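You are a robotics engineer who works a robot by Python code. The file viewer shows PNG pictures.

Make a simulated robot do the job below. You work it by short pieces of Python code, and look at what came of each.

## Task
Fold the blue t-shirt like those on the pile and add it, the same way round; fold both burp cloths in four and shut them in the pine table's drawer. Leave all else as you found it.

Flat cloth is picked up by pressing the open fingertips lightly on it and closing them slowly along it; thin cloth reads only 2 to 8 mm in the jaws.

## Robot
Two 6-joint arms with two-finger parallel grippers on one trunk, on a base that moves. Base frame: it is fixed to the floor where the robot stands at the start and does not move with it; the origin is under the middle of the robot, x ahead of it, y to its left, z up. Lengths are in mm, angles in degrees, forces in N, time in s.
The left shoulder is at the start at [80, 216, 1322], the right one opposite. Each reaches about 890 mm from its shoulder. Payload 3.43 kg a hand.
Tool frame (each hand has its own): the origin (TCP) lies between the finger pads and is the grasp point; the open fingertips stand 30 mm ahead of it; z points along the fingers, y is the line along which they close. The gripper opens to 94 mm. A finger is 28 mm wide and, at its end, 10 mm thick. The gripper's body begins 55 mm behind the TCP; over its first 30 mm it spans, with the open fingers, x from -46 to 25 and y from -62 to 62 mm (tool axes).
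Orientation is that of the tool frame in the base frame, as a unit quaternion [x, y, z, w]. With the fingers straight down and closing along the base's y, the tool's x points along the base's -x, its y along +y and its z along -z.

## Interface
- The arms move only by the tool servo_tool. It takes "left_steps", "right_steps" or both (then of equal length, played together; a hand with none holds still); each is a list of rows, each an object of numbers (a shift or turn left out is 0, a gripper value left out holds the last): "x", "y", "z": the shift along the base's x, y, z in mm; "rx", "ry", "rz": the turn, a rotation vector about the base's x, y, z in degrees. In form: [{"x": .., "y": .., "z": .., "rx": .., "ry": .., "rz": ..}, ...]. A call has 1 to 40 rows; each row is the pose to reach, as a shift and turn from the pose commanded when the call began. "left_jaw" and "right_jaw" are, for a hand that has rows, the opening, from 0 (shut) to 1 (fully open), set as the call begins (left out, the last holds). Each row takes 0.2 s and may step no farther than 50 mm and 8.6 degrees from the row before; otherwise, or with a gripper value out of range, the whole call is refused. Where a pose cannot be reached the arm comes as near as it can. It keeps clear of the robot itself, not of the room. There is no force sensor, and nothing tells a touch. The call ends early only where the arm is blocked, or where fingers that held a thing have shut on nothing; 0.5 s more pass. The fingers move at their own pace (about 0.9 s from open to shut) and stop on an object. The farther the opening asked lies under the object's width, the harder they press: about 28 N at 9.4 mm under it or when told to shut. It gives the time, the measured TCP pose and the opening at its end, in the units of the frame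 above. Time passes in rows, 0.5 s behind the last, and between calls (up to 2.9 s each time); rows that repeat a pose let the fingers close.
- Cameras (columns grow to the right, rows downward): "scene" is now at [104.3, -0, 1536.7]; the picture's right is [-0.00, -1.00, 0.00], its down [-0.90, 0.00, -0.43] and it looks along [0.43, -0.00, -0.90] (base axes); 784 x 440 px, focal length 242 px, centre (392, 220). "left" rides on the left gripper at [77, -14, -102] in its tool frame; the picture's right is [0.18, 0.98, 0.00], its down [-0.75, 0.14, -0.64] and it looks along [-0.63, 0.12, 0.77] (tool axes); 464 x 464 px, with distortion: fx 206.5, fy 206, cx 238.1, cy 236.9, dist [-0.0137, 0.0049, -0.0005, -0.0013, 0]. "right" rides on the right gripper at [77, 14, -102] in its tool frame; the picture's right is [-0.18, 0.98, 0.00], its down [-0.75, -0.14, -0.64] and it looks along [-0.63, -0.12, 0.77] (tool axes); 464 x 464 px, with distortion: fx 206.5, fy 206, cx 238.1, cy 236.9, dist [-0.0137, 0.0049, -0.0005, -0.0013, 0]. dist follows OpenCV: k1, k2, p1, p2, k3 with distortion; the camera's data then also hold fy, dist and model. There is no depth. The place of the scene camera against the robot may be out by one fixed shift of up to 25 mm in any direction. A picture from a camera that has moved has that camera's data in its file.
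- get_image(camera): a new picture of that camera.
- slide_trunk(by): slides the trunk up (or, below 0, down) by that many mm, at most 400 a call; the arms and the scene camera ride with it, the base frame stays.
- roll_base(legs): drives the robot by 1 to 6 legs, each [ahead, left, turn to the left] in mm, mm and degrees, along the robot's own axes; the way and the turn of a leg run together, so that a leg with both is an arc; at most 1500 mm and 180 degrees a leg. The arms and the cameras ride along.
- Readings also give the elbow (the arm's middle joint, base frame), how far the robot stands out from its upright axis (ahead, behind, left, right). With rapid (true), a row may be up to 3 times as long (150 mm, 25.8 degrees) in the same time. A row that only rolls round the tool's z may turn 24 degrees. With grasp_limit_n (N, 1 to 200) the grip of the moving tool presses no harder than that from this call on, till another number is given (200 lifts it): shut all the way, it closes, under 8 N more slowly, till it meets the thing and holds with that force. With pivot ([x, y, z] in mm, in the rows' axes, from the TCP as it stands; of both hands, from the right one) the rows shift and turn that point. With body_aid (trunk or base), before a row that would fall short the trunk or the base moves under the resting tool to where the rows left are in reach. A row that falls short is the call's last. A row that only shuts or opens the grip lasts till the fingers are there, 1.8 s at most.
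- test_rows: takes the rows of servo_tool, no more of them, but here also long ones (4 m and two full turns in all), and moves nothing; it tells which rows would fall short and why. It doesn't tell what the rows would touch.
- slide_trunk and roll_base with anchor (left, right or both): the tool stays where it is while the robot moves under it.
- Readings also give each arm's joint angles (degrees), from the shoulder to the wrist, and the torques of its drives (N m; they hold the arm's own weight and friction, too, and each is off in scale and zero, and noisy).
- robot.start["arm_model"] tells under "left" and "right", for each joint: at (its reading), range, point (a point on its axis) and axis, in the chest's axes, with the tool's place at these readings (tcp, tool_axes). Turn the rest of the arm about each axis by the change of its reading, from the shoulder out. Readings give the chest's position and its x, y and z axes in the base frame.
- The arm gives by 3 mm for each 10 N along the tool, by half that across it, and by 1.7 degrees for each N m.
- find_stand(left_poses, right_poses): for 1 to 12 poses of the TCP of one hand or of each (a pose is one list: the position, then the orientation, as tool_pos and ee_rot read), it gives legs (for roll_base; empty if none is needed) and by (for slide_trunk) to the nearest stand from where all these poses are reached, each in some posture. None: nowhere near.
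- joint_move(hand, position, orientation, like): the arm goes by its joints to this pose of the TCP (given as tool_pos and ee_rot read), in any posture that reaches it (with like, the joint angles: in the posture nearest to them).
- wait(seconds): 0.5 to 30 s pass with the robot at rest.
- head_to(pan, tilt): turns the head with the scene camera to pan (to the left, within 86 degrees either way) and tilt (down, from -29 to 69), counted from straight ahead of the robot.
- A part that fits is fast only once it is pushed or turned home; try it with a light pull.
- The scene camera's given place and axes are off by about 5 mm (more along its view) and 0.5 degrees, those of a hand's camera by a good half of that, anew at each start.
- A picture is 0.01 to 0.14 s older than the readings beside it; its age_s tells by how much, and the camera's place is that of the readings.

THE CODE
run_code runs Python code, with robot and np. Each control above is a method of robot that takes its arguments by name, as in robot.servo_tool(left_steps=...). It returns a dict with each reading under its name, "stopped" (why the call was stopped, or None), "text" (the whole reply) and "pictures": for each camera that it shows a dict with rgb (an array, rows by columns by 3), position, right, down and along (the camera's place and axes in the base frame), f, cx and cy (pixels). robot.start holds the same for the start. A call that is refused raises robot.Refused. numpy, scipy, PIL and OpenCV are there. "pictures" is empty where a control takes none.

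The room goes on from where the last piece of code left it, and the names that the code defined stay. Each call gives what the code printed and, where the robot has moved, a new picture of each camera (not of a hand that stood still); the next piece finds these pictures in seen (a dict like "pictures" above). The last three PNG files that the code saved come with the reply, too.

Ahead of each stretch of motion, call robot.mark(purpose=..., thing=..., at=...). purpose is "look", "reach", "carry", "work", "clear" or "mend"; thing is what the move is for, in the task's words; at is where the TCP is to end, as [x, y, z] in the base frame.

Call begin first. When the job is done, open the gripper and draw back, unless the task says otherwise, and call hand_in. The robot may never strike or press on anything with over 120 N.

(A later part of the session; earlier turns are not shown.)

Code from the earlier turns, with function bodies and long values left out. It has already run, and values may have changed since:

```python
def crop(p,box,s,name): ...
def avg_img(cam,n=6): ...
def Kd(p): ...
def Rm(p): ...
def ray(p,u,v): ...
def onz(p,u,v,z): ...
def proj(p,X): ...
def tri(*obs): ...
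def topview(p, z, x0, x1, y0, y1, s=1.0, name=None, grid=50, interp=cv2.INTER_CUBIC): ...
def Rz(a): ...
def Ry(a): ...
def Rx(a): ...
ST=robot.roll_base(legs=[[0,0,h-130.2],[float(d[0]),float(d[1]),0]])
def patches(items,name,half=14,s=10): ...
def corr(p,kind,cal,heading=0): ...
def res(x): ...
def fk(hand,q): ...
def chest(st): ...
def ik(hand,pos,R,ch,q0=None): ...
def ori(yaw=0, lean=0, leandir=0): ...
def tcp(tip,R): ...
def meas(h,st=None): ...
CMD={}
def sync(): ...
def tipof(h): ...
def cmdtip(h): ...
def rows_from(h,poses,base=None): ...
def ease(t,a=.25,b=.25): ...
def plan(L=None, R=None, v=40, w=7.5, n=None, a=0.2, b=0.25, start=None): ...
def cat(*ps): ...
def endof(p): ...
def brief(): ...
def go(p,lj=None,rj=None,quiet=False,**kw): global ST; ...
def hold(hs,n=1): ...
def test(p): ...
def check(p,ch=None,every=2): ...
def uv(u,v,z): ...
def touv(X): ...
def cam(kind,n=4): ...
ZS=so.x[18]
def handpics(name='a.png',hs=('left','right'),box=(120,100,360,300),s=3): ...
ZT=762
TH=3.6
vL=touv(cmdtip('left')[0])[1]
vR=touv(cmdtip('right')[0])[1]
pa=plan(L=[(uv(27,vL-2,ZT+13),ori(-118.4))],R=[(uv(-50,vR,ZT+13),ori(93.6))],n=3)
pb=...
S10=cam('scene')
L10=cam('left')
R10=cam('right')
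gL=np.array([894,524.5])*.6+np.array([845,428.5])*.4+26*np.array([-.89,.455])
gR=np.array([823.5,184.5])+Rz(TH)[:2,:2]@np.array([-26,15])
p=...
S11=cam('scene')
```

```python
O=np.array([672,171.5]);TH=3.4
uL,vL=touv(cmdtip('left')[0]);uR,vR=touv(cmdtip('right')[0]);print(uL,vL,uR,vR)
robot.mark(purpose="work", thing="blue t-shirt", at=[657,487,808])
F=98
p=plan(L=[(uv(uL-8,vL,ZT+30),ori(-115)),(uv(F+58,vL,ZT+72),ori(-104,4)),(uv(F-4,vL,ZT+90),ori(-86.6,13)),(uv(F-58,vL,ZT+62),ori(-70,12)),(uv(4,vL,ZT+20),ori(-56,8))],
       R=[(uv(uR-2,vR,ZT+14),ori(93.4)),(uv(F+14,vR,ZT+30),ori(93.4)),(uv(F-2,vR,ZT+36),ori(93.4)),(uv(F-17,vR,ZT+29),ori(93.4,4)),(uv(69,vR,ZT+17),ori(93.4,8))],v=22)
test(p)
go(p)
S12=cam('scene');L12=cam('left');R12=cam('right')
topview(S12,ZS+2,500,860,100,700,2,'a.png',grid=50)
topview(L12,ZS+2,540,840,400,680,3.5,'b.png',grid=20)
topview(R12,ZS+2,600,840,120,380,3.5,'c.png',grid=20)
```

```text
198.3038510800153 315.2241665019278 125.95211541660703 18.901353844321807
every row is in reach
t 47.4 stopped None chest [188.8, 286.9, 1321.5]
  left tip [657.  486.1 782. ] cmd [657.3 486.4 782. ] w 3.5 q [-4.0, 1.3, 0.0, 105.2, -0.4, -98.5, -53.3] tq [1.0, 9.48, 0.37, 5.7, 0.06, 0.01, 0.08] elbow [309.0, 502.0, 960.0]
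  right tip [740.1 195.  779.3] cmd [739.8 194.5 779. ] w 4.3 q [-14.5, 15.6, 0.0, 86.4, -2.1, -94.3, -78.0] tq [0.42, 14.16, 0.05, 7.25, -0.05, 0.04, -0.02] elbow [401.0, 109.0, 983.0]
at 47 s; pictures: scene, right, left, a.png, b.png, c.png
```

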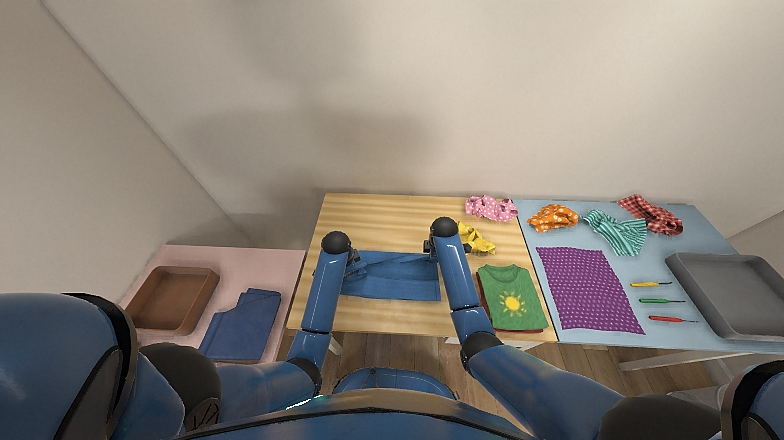

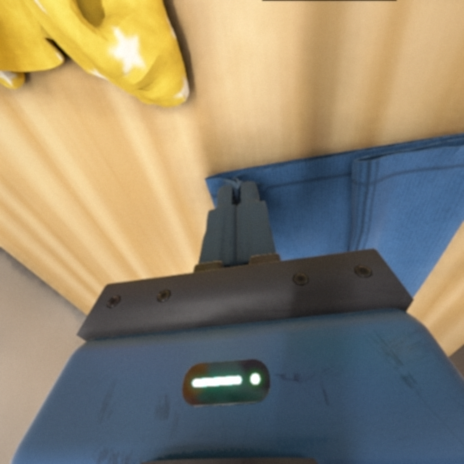

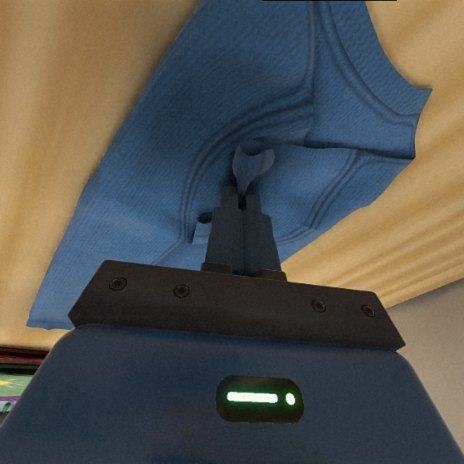

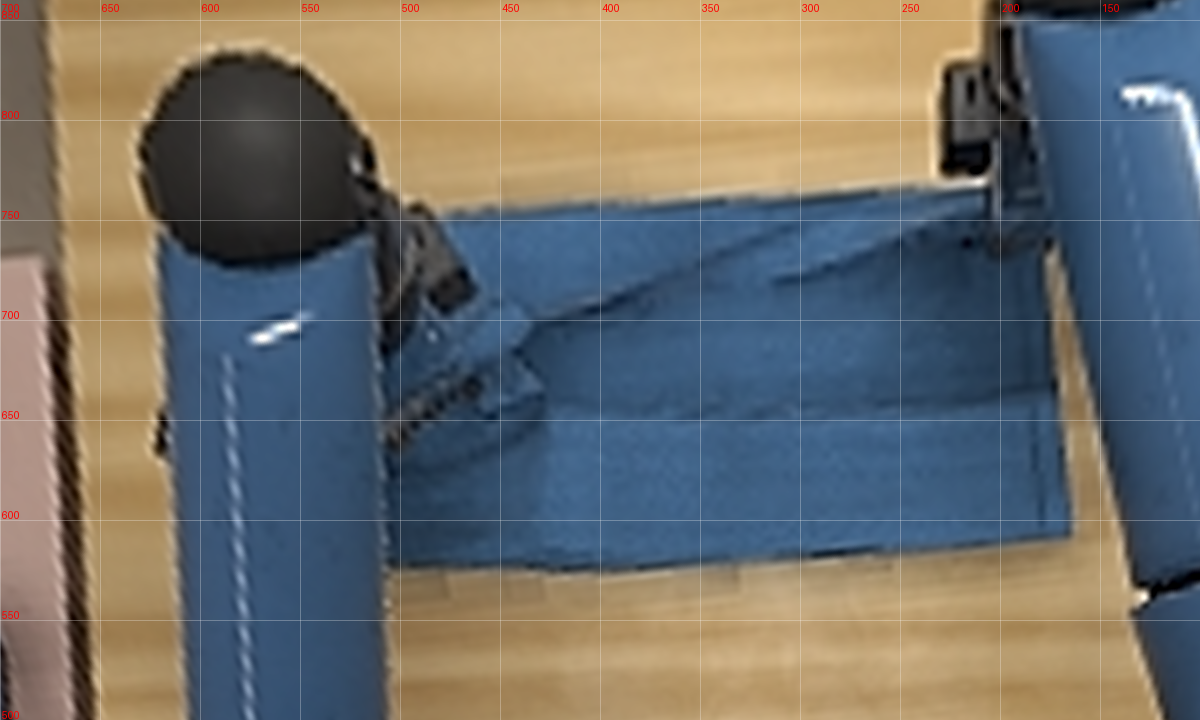

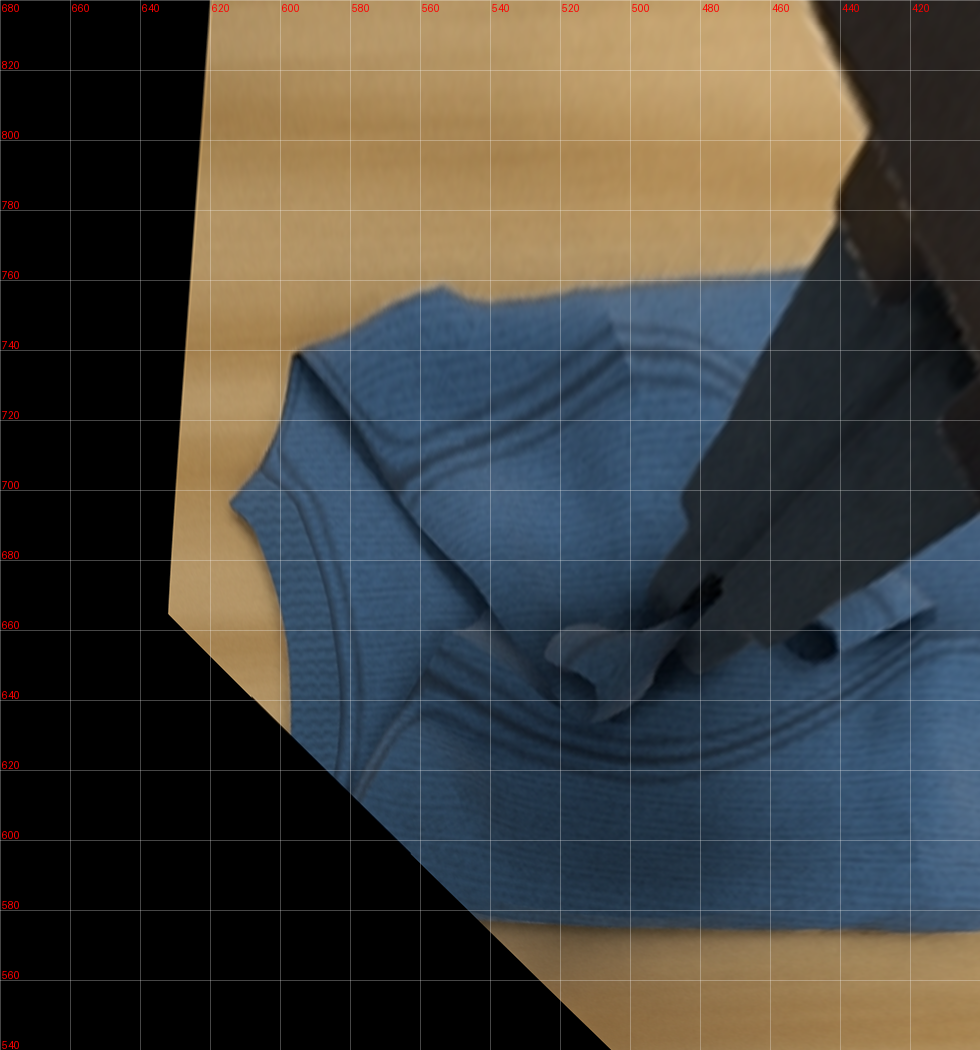

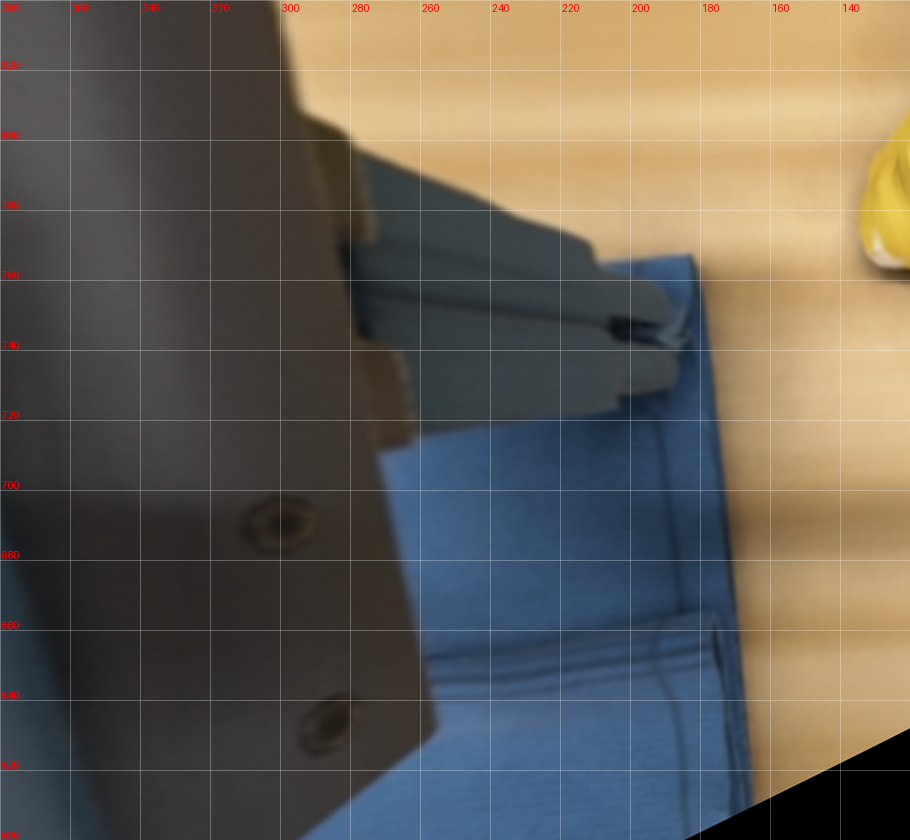

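```python
hn=np.array([592.,164.]);hf=np.array([767.,182.]);THh=5.8
eu=np.array([np.cos(np.radians(THh)),np.sin(np.radians(THh))]);ev=np.array([-eu[1],eu[0]])
gL=hf-14*eu+20*ev; gR=hn+16*eu+20*ev
pa=plan(L=[(uv(-3,vL,ZT+20),ori(-56,8))],R=[(uv(65,vR,ZT+17),ori(93.4,8))],n=3)
pb=plan(L=[(uv(-14,vL-8,ZT+42),ori(-52,8)),(np.array([720,350,ZT+55]),ori(-22,6)),(np.r_[gL,ZT+24],ori(THh))],
        R=[(uv(48,vR,ZT+36),ori(85,9)),(np.array([630,180,ZT+48]),ori(35,13)),(np.r_[gR,ZT+26],ori(THh,15,THh))],v=35,start=endof(pa))
p=cat(pa,pb);print(len(p['left']));test(p)
def pair(c,z,yaw,leanL,leanR,sideL=0,sideR=0,sep=None):
    sep=sep or np.linalg.norm(gL-gR);e=Rz(yaw)[:2,0]
    def o(l,s): return Rz(yaw)@Rx(s)@ori(0,l,0)
    return (np.r_[c+e*sep/2,z],o(leanL,sideL)),(np.r_[c-e*sep/2,z],o(leanR,sideR))
c0=(gL+gR)/2
W=[pair(c0,ZT+3,THh,0,15),pair(c0-25*ev,ZT+70,THh,10,22,10,10),pair(c0-50*ev,ZT+165,THh,26,38,15,15),pair(c0+30*ev,ZT+170,THh,28,40,0,5),pair(c0+130*ev,ZT+100,THh,14,28,-18,0),pair(c0+215*ev,ZT+25,THh,0,18,-28,0)]
pf=plan(L=[w[0] for w in W],R=[w[1] for w in W],v=45,start=endof(p))
pp=cat(p,pf);print(len(pp['left']));test(pp);check(pf,every=3)
```

```text
19
every row is in reach
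36
every row is in reach
left 0 [751. 200. 808.] q [-33.  39.   0.  48.  -0. -87.  38.] err 0.0 elbow [ 483.  367. 1065.]
left 3 [749. 174. 851.] q [-40.  41.   0.  52. -12. -93.  43.] err 0.0 elbow [ 472.  339. 1072.]
left 6 [743. 147. 955.] q [ -47.   38.    0.   72.  -29. -101.   41.] err 0.0 elbow [ 440.  322. 1060.]
left 9 [732. 270. 945.] q [ -31.   20.    0.  103.   -8. -100.   33.] err 0.0 elbow [401. 426. 993.]
left 12 [729. 368. 866.] q [-10.  13.   0.  97.  18. -95.  20.] err 0.0 elbow [382. 486. 978.]
left 15 [728. 425. 817.] q [  1.  16.   0.  84.  28. -96.   8.] err 0.0 elbow [397. 508. 983.]
left 16 [728. 428. 813.] q [  1.  16.   0.  83.  28. -96.   7.] err 0.0 elbow [399. 510. 983.]
right 0 [598. 185. 808.] q [-20. -10.   0. 115.  -4. -91.  15.] err 0.0 elbow [251.  64. 958.]
right 3 [598. 159. 849.] q [-10. -14.   0. 125.   6. -89.   8.] err 0.0 elbow [223.  63. 961.]
right 6 [593. 132. 951.] q [ -2. -20.   0. 143.  12. -84.   5.] err 0.0 elbow [182.  69. 969.]
right 9 [582. 250. 942.] q [-38. -12.   0. 136. -17. -92.  29.] err 0.0 elbow [245.  50. 959.]
right 12 [577. 342. 866.] q [-49.  -0.   0. 114. -17. -95.  40.] err 0.0 elbow [295.  99. 959.]
right 15 [575. 395. 819.] q [-52.   7.   0.  98. -13. -92.  45.] err 0.0 elbow [320. 136. 966.]
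right 16 [575. 399. 816.] q [-52.   7.   0.  97. -13. -92.  45.] err 0.0 elbow [322. 139. 967.]
at 47 s; pictures: scene
```

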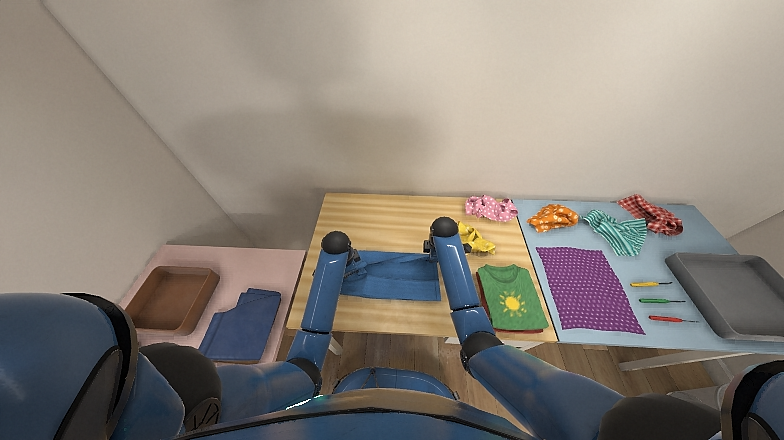

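```python
def spheres(h,P_,M,pts):
    S=[]
    def seg(a,b,r,n):
        for t in np.linspace(0,1,n): S.append(np.r_[a+(b-a)*t,r])
    seg(pts[1],pts[3],55,8);seg(pts[3],pts[4],48,3);seg(pts[4],pts[5],42,7)
    T=lambda x,y,z:P_+M@np.array([x,y,z])
    seg(pts[5],T(-10,0,-110),42,4)
    for x in(-28,7): seg(T(x,-44,-70),T(x,44,-70),20,5)
    S.append(np.r_[T(80,-14 if h=='left' else 14,-110),28]);seg(T(40,0,-125),T(70,0,-120),20,2)
    seg(T(0,0,-50),T(0,0,16),16,5)
    return np.array(S)
def clear(p,ch=None,verbose=False):
    ch=ch or chest(ST);N=len(next(iter(p.values())));q={h:ST[h+'_joint angles'] for h in('left','right')};out=[];errs=[];low=[]
    for i in range(N):
        S={};em=0;lo=1e9
        for h in('left','right'):
            P_,M=p[h][i] if h in p else CMD[h]
            q[h],e,pts=ik(h,P_,M,ch,q[h]);em=max(em,e);S[h]=spheres(h,P_,M,pts)
            s=S[h][:-5];m=s[:,0]+s[:,3]>470
            if m.any(): lo=min(lo,(s[m,2]-s[m,3]).min()-762)
        A,B=S['left'],S['right'];d=np.linalg.norm(A[:,None,:3]-B[None,:,:3],axis=2)-A[:,None,3]-B[None,:,3]
        out.append(int(d.min()));errs.append(int(em));low.append(int(min(lo,999)))
    print('arm gap',out);print('over table',low)
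    if max(errs)>0: print('ik err',errs)
clear(pp)
```

```text
arm gap [186, 186, 187, 185, 178, 165, 145, 125, 107, 96, 90, 78, 71, 49, 26, 20, 18, 21, 23, 23, 23, 20, 12, 7, 4, 4, 0, -1, 5, 7, 10, 16, 20, 24, 26, 27]
over table [89, 89, 89, 92, 101, 108, 111, 113, 115, 116, 117, 118, 118, 116, 112, 107, 103, 101, 100, 92, 77, 88, 122, 159, 196, 200, 200, 200, 194, 177, 158, 131, 107, 88, 76, 72]
at 47 s; pictures: none, as the robot has not moved
```

```python
robot.mark(purpose="reach", thing="blue t-shirt", at=[751,200,792])
go(pa,lj=46,rj=46,quiet=True)
pb=plan(L=[(uv(-14,vL-8,ZT+42),ori(-52,8)),(np.array([725,350,ZT+55]),ori(-22,6)),(np.r_[gL,ZT+24],ori(THh))],
        R=[(uv(48,vR,ZT+36),ori(85,9)),(np.array([625,180,ZT+48]),ori(35,15)),(np.r_[gR,ZT+26],ori(THh,17,THh))],v=35)
go(pb,lj=36,rj=36)
S13=cam('scene');L13=cam('left');R13=cam('right')
topview(S13,ZS+2,500,860,100,700,2,'a.png',grid=50)
topview(L13,ZS+2,640,840,100,340,4,'b.png',grid=20)
topview(R13,ZS+2,520,760,100,340,4,'c.png',grid=20)
```

```text
t 52.3 stopped None chest [188.8, 286.8, 1321.5]
  left tip [751.2 200.6 785.7] cmd [751.1 200.5 786. ] w 37.4 q [-33.1, 39.2, 0.0, 49.7, 0.0, -89.0, 37.9] tq [0.92, 18.55, 0.04, 6.53, 0.07, -0.16, -0.04] elbow [483.0, 368.0, 1064.0]
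  right tip [606.7 186.  787.9] cmd [605.9 185.5 788. ] w 36.3 q [-20.8, -10.4, 0.0, 116.9, -4.8, -90.1, 15.5] tq [0.02, 6.2, -0.01, 7.39, -0.1, 0.27, -0.05] elbow [246.0, 62.0, 959.0]
at 52 s; pictures: scene, right, left, a.png, b.png, c.png
```

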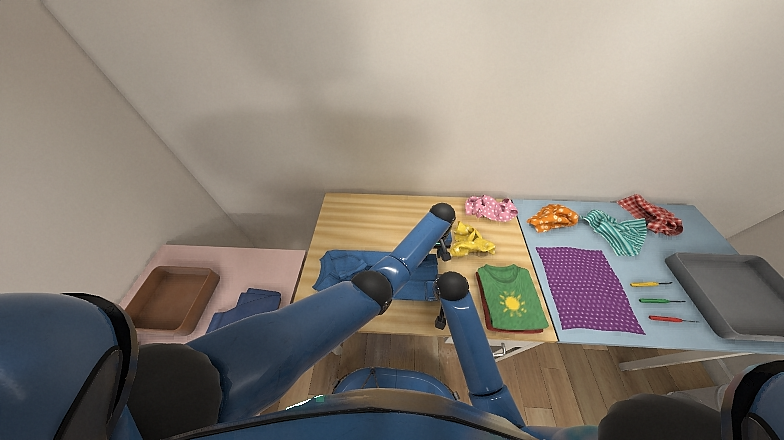

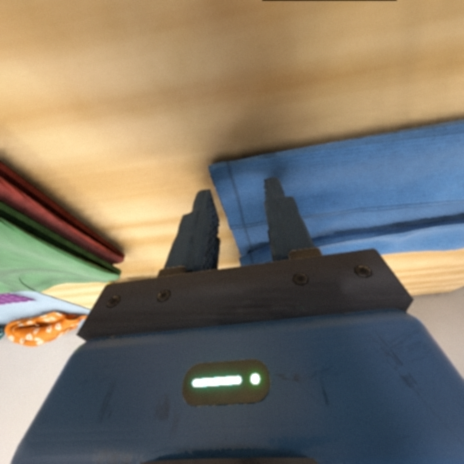

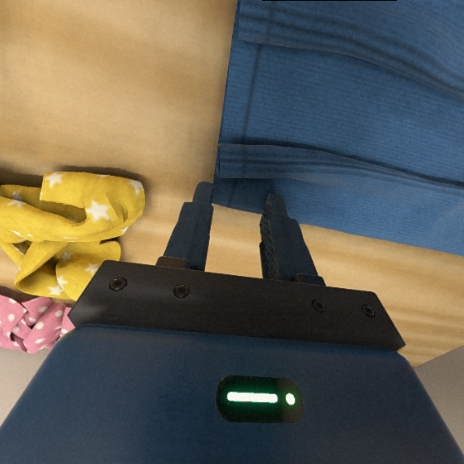

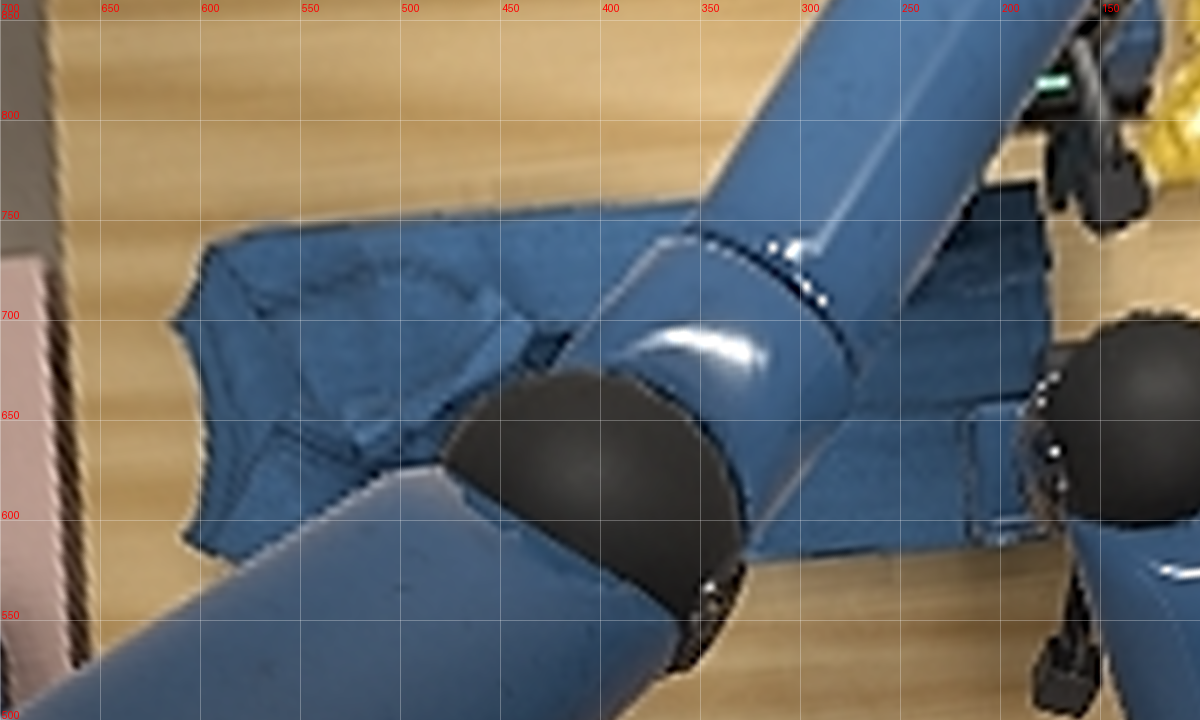

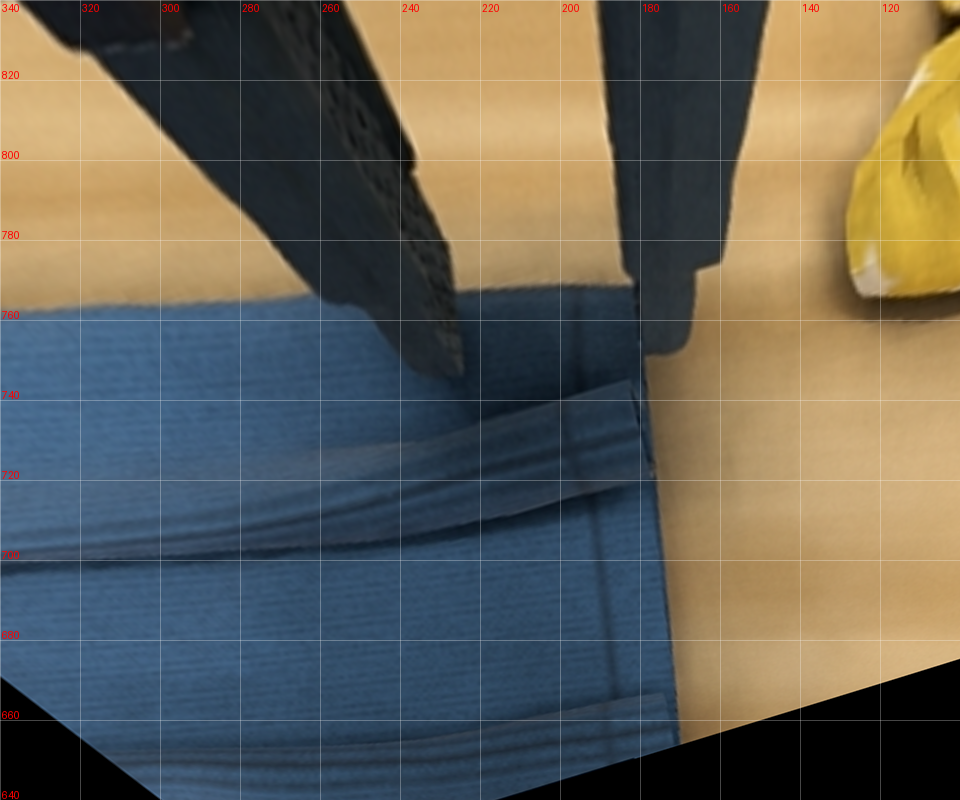

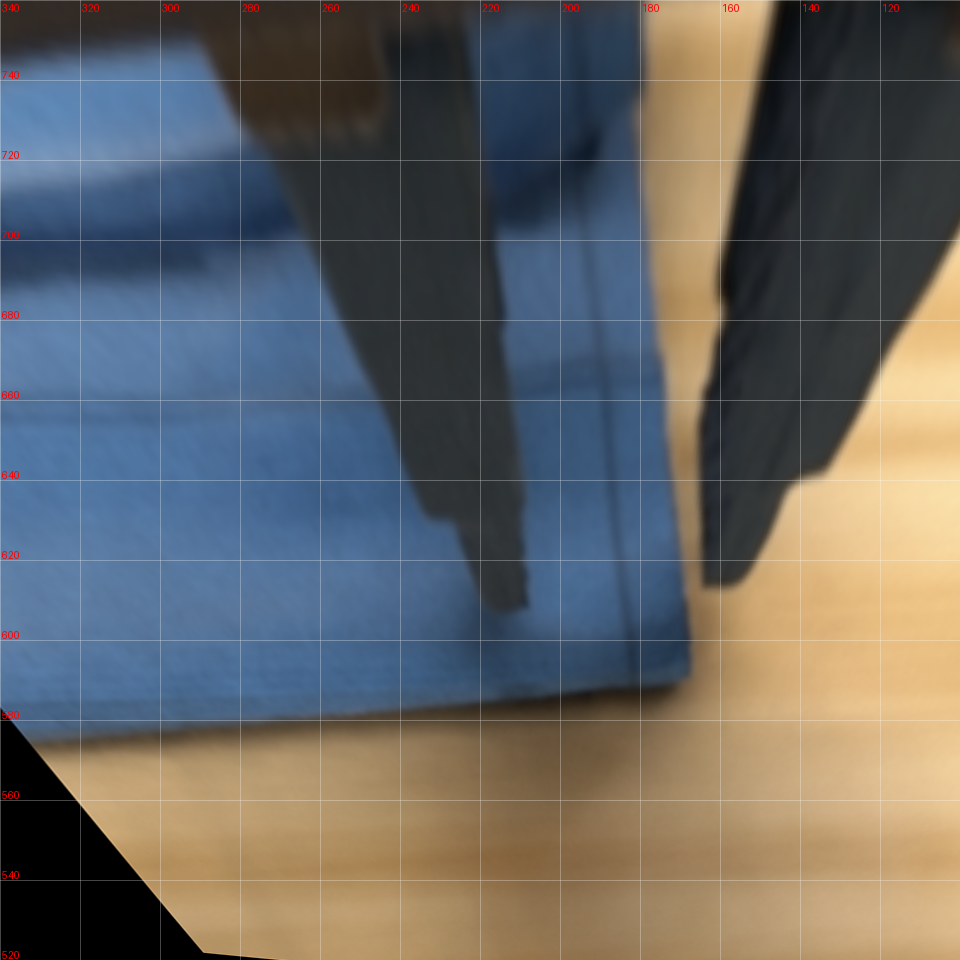

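```python
hn=np.array([590.,167.]);hf=np.array([768.,181.]);THh=4.4
eu=np.array([np.cos(np.radians(THh)),np.sin(np.radians(THh))]);ev=np.array([-eu[1],eu[0]])
gL=hf-13*eu+22*ev; gR=hn+20*eu+22*ev
p=plan(L=[(np.r_[gL,770],ori(THh)),(np.r_[gL,761.3],ori(THh))],R=[(np.r_[gR,773],ori(THh,17,THh)),(np.r_[gR,764],ori(THh,17,THh))],v=9,b=.6)
clear(p)
go(p)
handpics('a.png')
```

```text
arm gap [28, 27, 27, 27, 27]
over table [95, 88, 81, 77, 75]
t 53.5 stopped None chest [187.2, 287.1, 1321.8]
  left tip [753.2 202.  764.4] cmd [753.4 201.9 761.3] w 33.5 q [-32.9, 41.1, 0.0, 42.2, -0.1, -83.6, 36.1] tq [0.33, 17.07, 0.4, 3.87, 0.19, 0.45, 0.01] elbow [490.0, 364.0, 1073.0]
  right tip [608.6 191.4 767. ] cmd [608.3 190.5 764. ] w 35.9 q [-21.8, -10.2, 0.0, 112.7, -5.5, -86.2, 17.8] tq [-0.68, 4.02, 0.04, 5.18, 0.1, 0.06, 0.05] elbow [247.0, 62.0, 959.0]
at 54 s; pictures: scene, right, left, a.png
```

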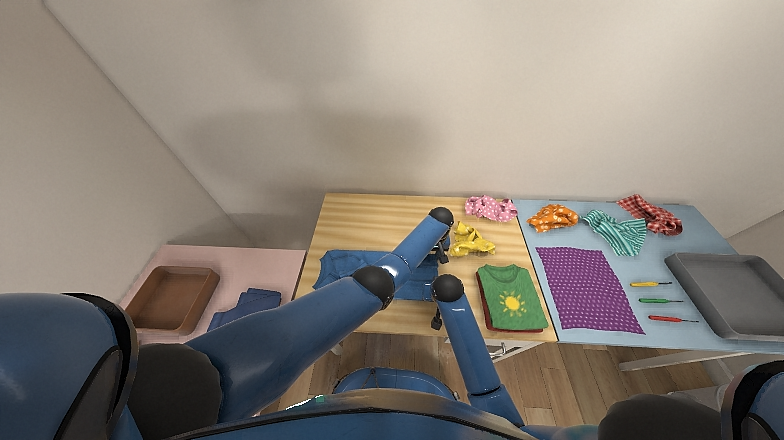

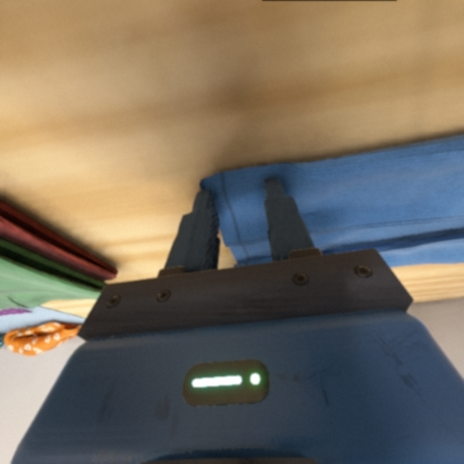

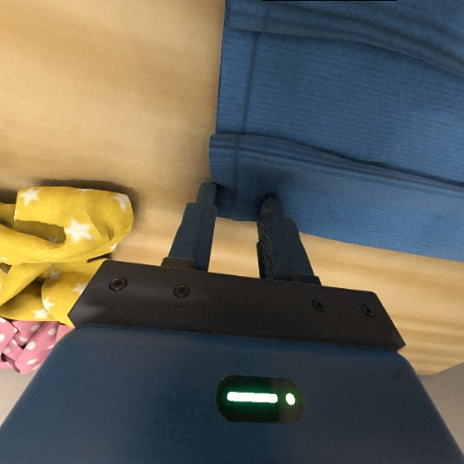

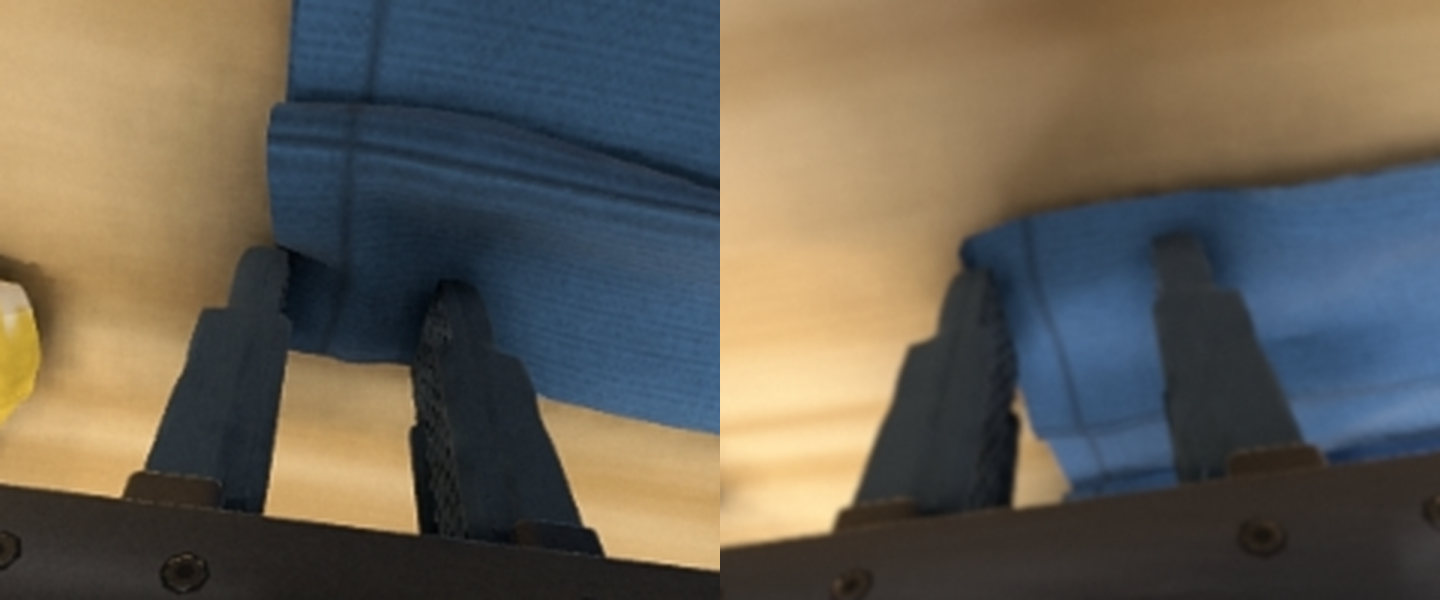

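```python
go(hold(('left','right'),3),lj=0,rj=0,grasp_limit_n=25)
handpics('b.png')
S14=cam('scene')
topview(S14,ZS+2,500,860,100,700,2,'a.png',grid=50)
```

```text
t 55.5 stopped None chest [187.3, 287.1, 1321.6]
  left tip [753.6 201.8 764.6] cmd [753.4 201.9 761.3] w 2.3 q [-32.8, 40.7, 0.0, 43.0, 0.2, -83.7, 35.9] tq [0.32, 16.83, 0.49, 4.36, 0.12, 0.32, 0.03] elbow [489.0, 366.0, 1071.0]
  right tip [608.5 191.3 766.8] cmd [608.3 190.5 764. ] w 2.3 q [-21.8, -10.2, 0.0, 112.7, -5.5, -86.3, 17.9] tq [-0.24, 4.81, 0.11, 5.54, 0.03, 0.08, 0.02] elbow [247.0, 62.0, 958.0]
at 56 s; pictures: scene, right, left, b.png, a.png
```

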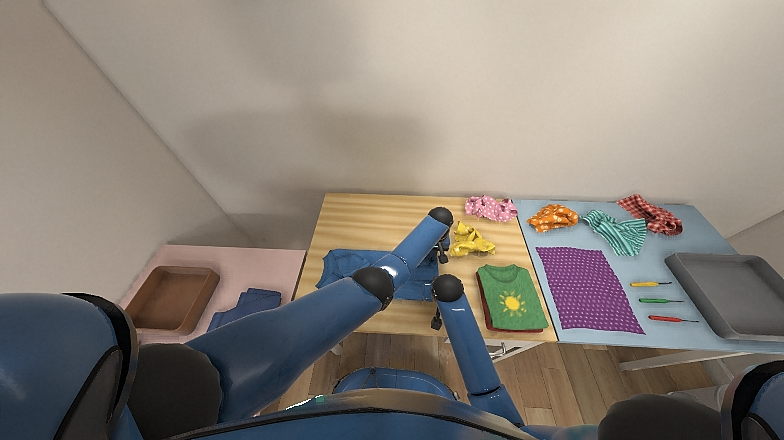

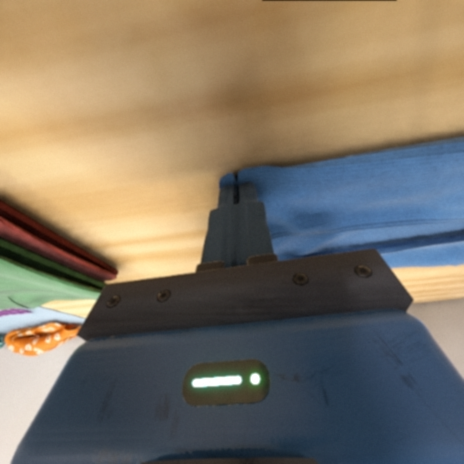

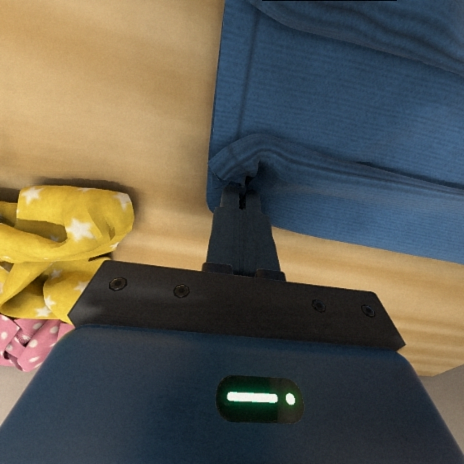

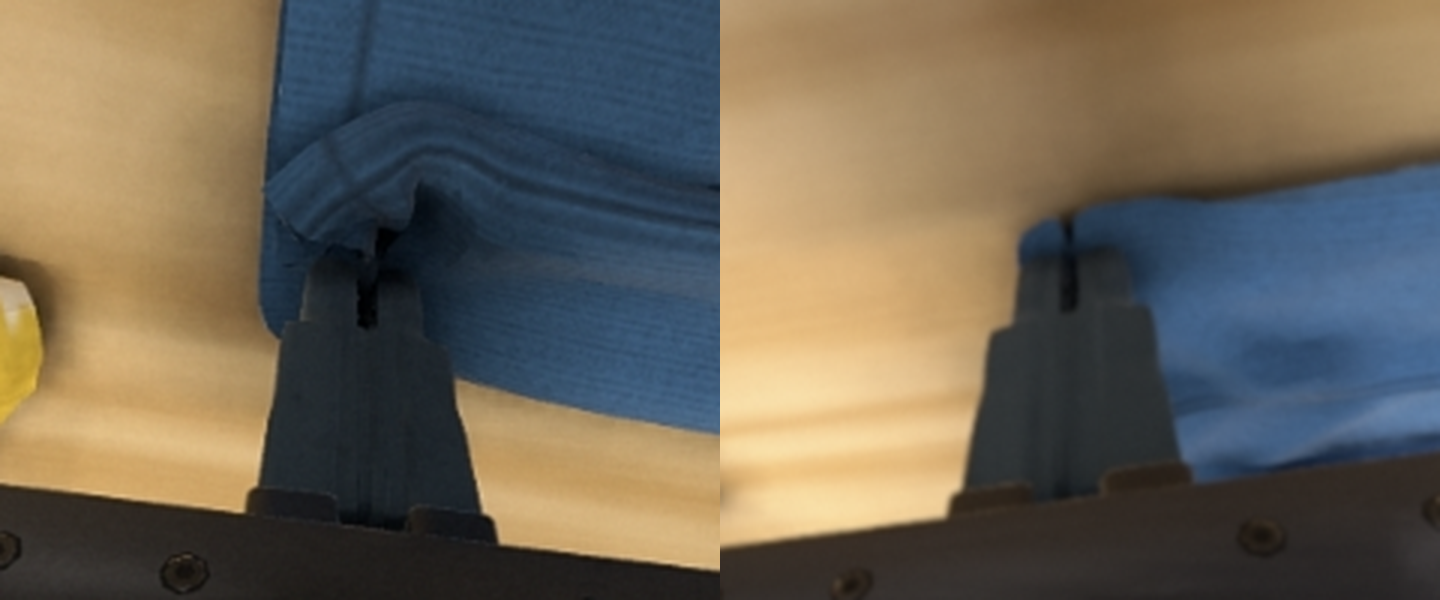

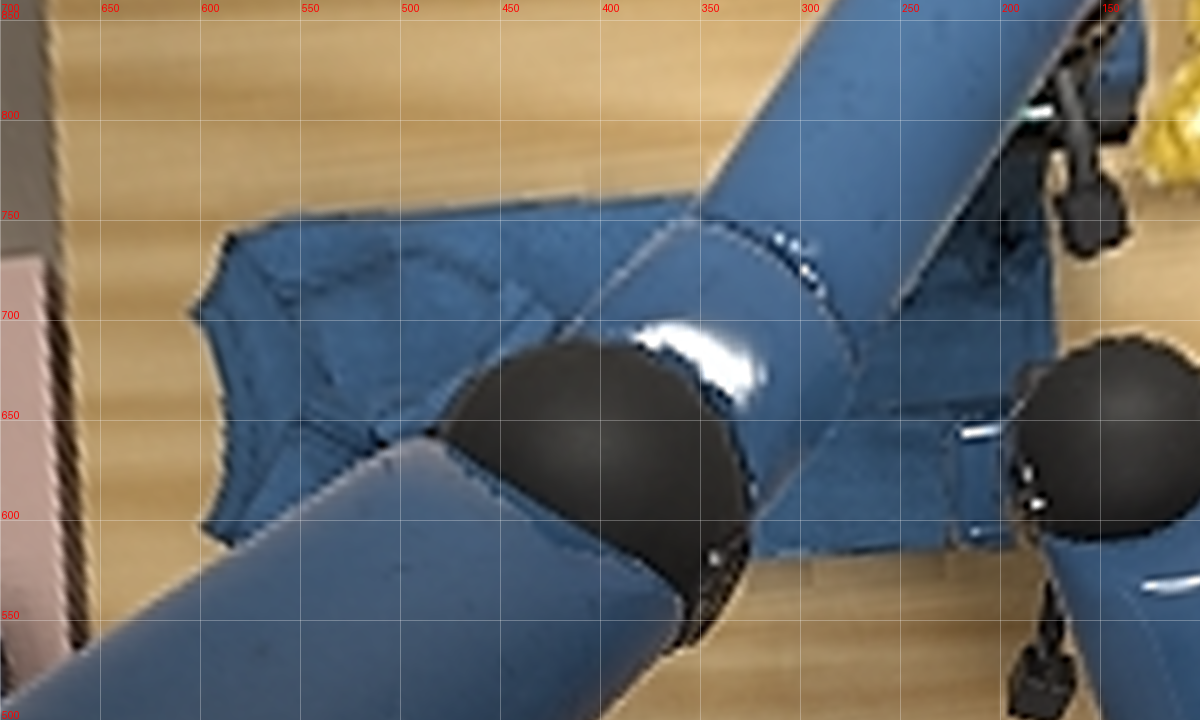

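```python
robot.mark(purpose="work", thing="blue t-shirt", at=[735,420,815])
c0=(gL+gR)/2
W=[pair(c0-8*ev,ZT+45,THh,4,24,5,5)]
p=plan(L=[w[0] for w in W],R=[w[1] for w in W],v=18);clear(p)
go(p)
handpics('b.png',box=(60,20,420,300),s=2)
S14=cam('scene')
topview(S14,ZS+2,500,860,100,700,2,'a.png',grid=50)
```

```text
arm gap [28, 29, 29, 30]
over table [82, 93, 104, 109]
t 56.7 stopped None chest [188.7, 286.8, 1321.5]
  left tip [753.3 193.8 807.3] cmd [754.  193.8 807. ] w 2.3 q [-36.0, 39.6, 0.0, 52.6, -6.1, -92.1, 38.9] tq [0.84, 20.02, 0.56, 5.28, -0.13, 0.1, -0.01] elbow [477.0, 356.0, 1066.0]
  right tip [609.4 182.4 807.2] cmd [608.9 182.6 807. ] w 2.3 q [-17.8, -14.9, 0.0, 122.3, -1.5, -82.9, 15.4] tq [-0.07, 5.05, 0.04, 7.2, -0.09, 0.38, 0.06] elbow [218.0, 54.0, 962.0]
at 57 s; pictures: scene, right, left, b.png, a.png
```

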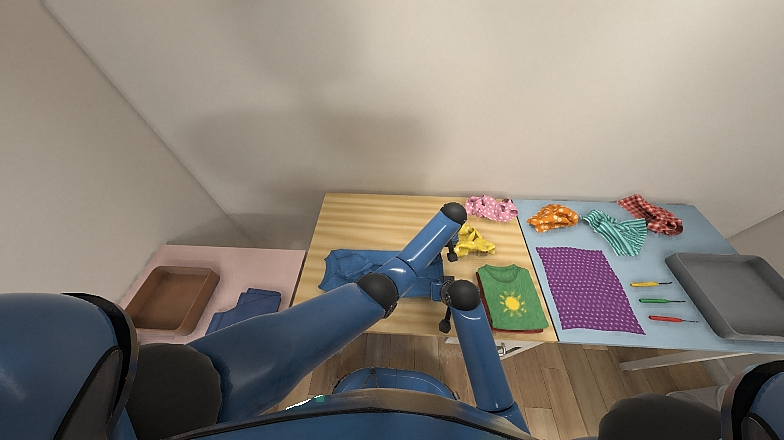

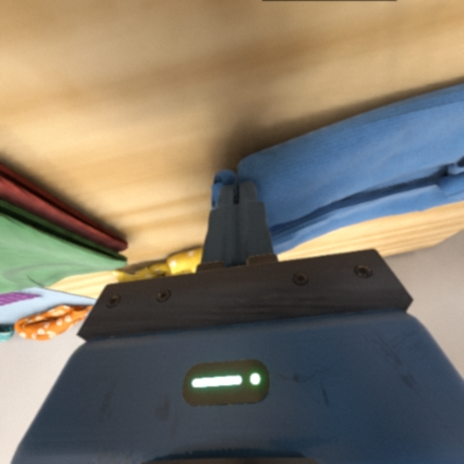

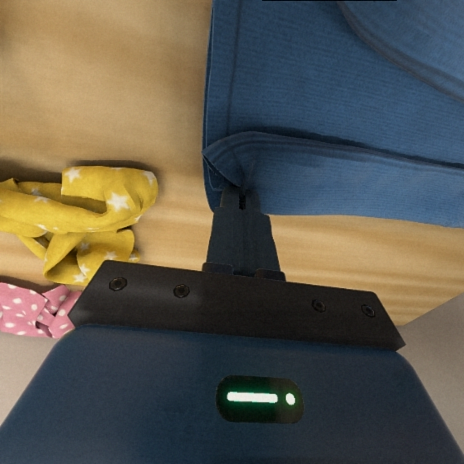

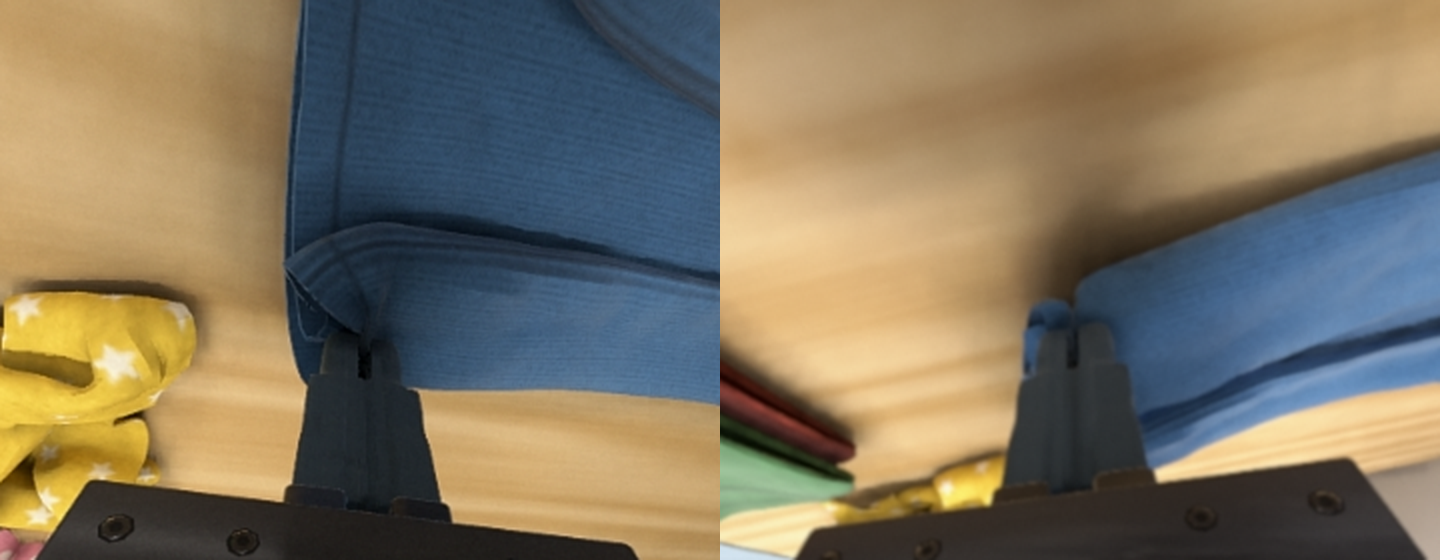

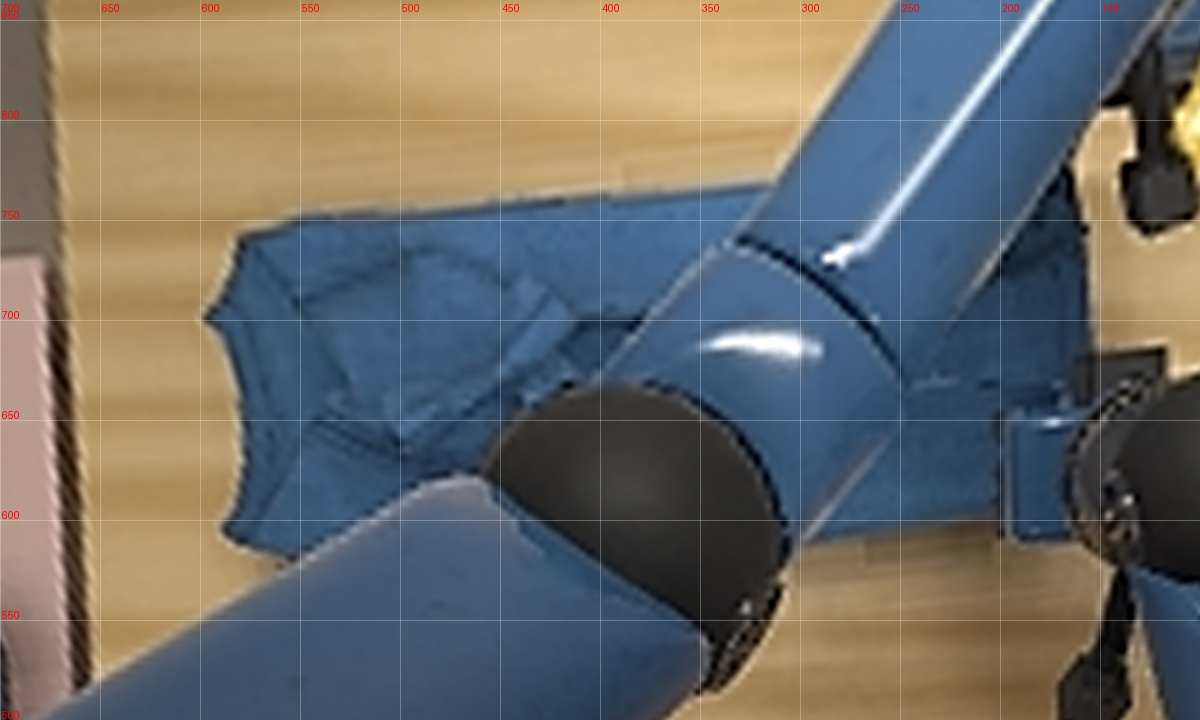

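```python
W=[pair(c0-32*ev,ZT+105,THh,11,34,14,14,148),pair(c0-40*ev,ZT+165,THh,20,46,14,14,151),pair(c0+10*ev,ZT+178,THh,24,50,4,8,151)]
p=plan(L=[w[0] for w in W],R=[w[1] for w in W],v=24);clear(p);test(p)
```

```text
arm gap [30, 30, 30, 31, 30, 19, 15, 9, 6, 5]
over table [113, 124, 139, 152, 167, 178, 181, 182, 181, 180]
every row is in reach
at 57 s; pictures: scene
```

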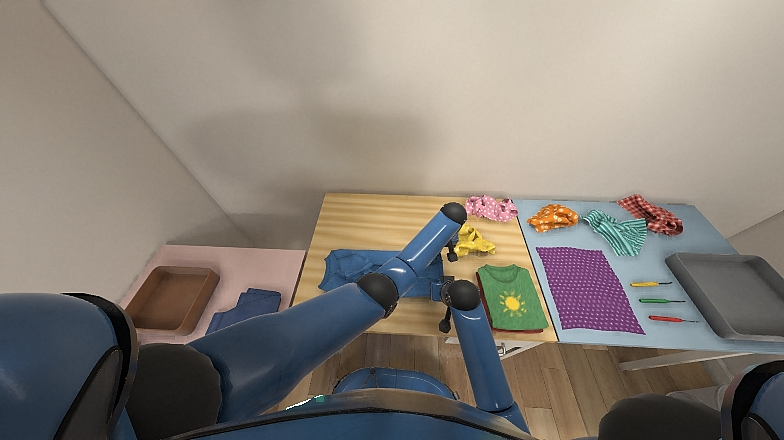

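```python
W=[pair(c0-32*ev,ZT+105,THh,6,28,14,14,148),pair(c0-40*ev,ZT+165,THh,11,34,14,14,151),pair(c0+10*ev,ZT+178,THh,16,38,2,10,151)]
p=plan(L=[w[0] for w in W],R=[w[1] for w in W],v=24);clear(p);test(p);check(p,every=3)
```

```text
arm gap [30, 31, 32, 33, 34, 27, 21, 15, 12, 12]
over table [113, 126, 143, 161, 187, 207, 212, 214, 213, 212]
every row is in reach
left 0 [752. 188. 842.] q [-37.  41.   0.  51.  -7. -93.  39.] err 0.0 elbow [ 479.  351. 1071.]
left 3 [754. 161. 901.] q [ -41.   48.    0.   47.  -15. -100.   41.] err 0.0 elbow [ 490.  315. 1107.]
left 6 [753. 161. 961.] q [ -42.   44.    0.   66.  -17. -107.   38.] err 0.0 elbow [ 475.  323. 1086.]
left 9 [747. 210. 969.] q [ -37.   34.    0.   86.  -12. -108.   35.] err 0.0 elbow [ 452.  370. 1040.]
right 0 [597. 176. 839.] q [-17. -15.   0. 123.  -0. -83.  15.] err 0.0 elbow [216.  54. 962.]
right 3 [596. 150. 898.] q [ -5. -17.   0. 134.  11. -87.   8.] err 0.0 elbow [203.  65. 964.]
right 6 [591. 149. 956.] q [ -7. -18.   0. 143.   8. -89.  11.] err 0.0 elbow [200.  62. 965.]
right 9 [587. 195. 963.] q [-23. -17.   0. 143.  -4. -87.  22.] err 0.0 elbow [209.  45. 964.]
at 57 s; pictures: scene
```

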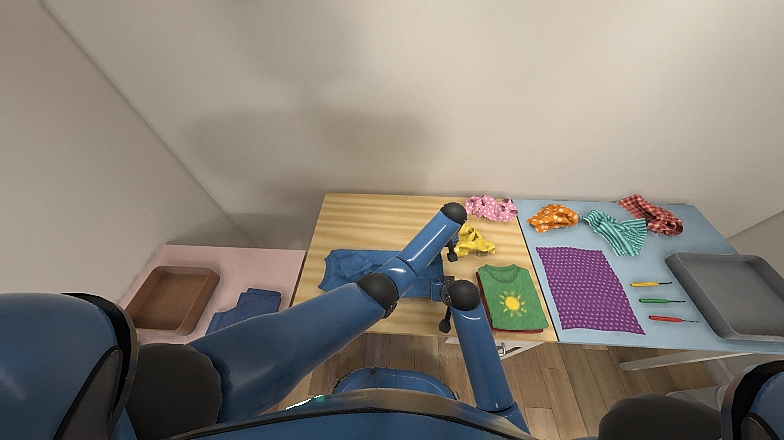

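```python
W=[pair(c0-32*ev,ZT+105,THh,6,28,14,14,148),pair(c0-38*ev,ZT+175,THh,12,35,14,14,151)]
p=plan(L=[w[0] for w in W],R=[w[1] for w in W],v=22);clear(p)
go(p)
S15=cam('scene')
topview(S15,ZS+2,500,860,50,650,2,'a.png',grid=50)
```

```text
arm gap [30, 31, 32, 33, 33, 29, 21, 19]
over table [114, 128, 143, 160, 179, 199, 212, 217]
t 58.7 stopped None chest [188.6, 286.8, 1321.5]
  left tip [759.  164.  937.1] cmd [759.  164.1 937. ] w 2.3 q [-42.6, 46.6, 0.0, 61.1, -19.0, -108.4, 38.6] tq [1.06, 20.54, 1.02, 6.29, -0.52, -0.15, -0.05] elbow [480.0, 313.0, 1100.0]
  right tip [608.7 152.4 936.9] cmd [608.4 152.5 937. ] w 2.3 q [-5.4, -17.1, 0.0, 143.7, 10.0, -90.4, 9.9] tq [-0.23, 3.75, 0.26, 6.53, 0.18, 0.65, 0.06] elbow [202.0, 65.0, 964.0]
at 59 s; pictures: scene, right, left, a.png
```

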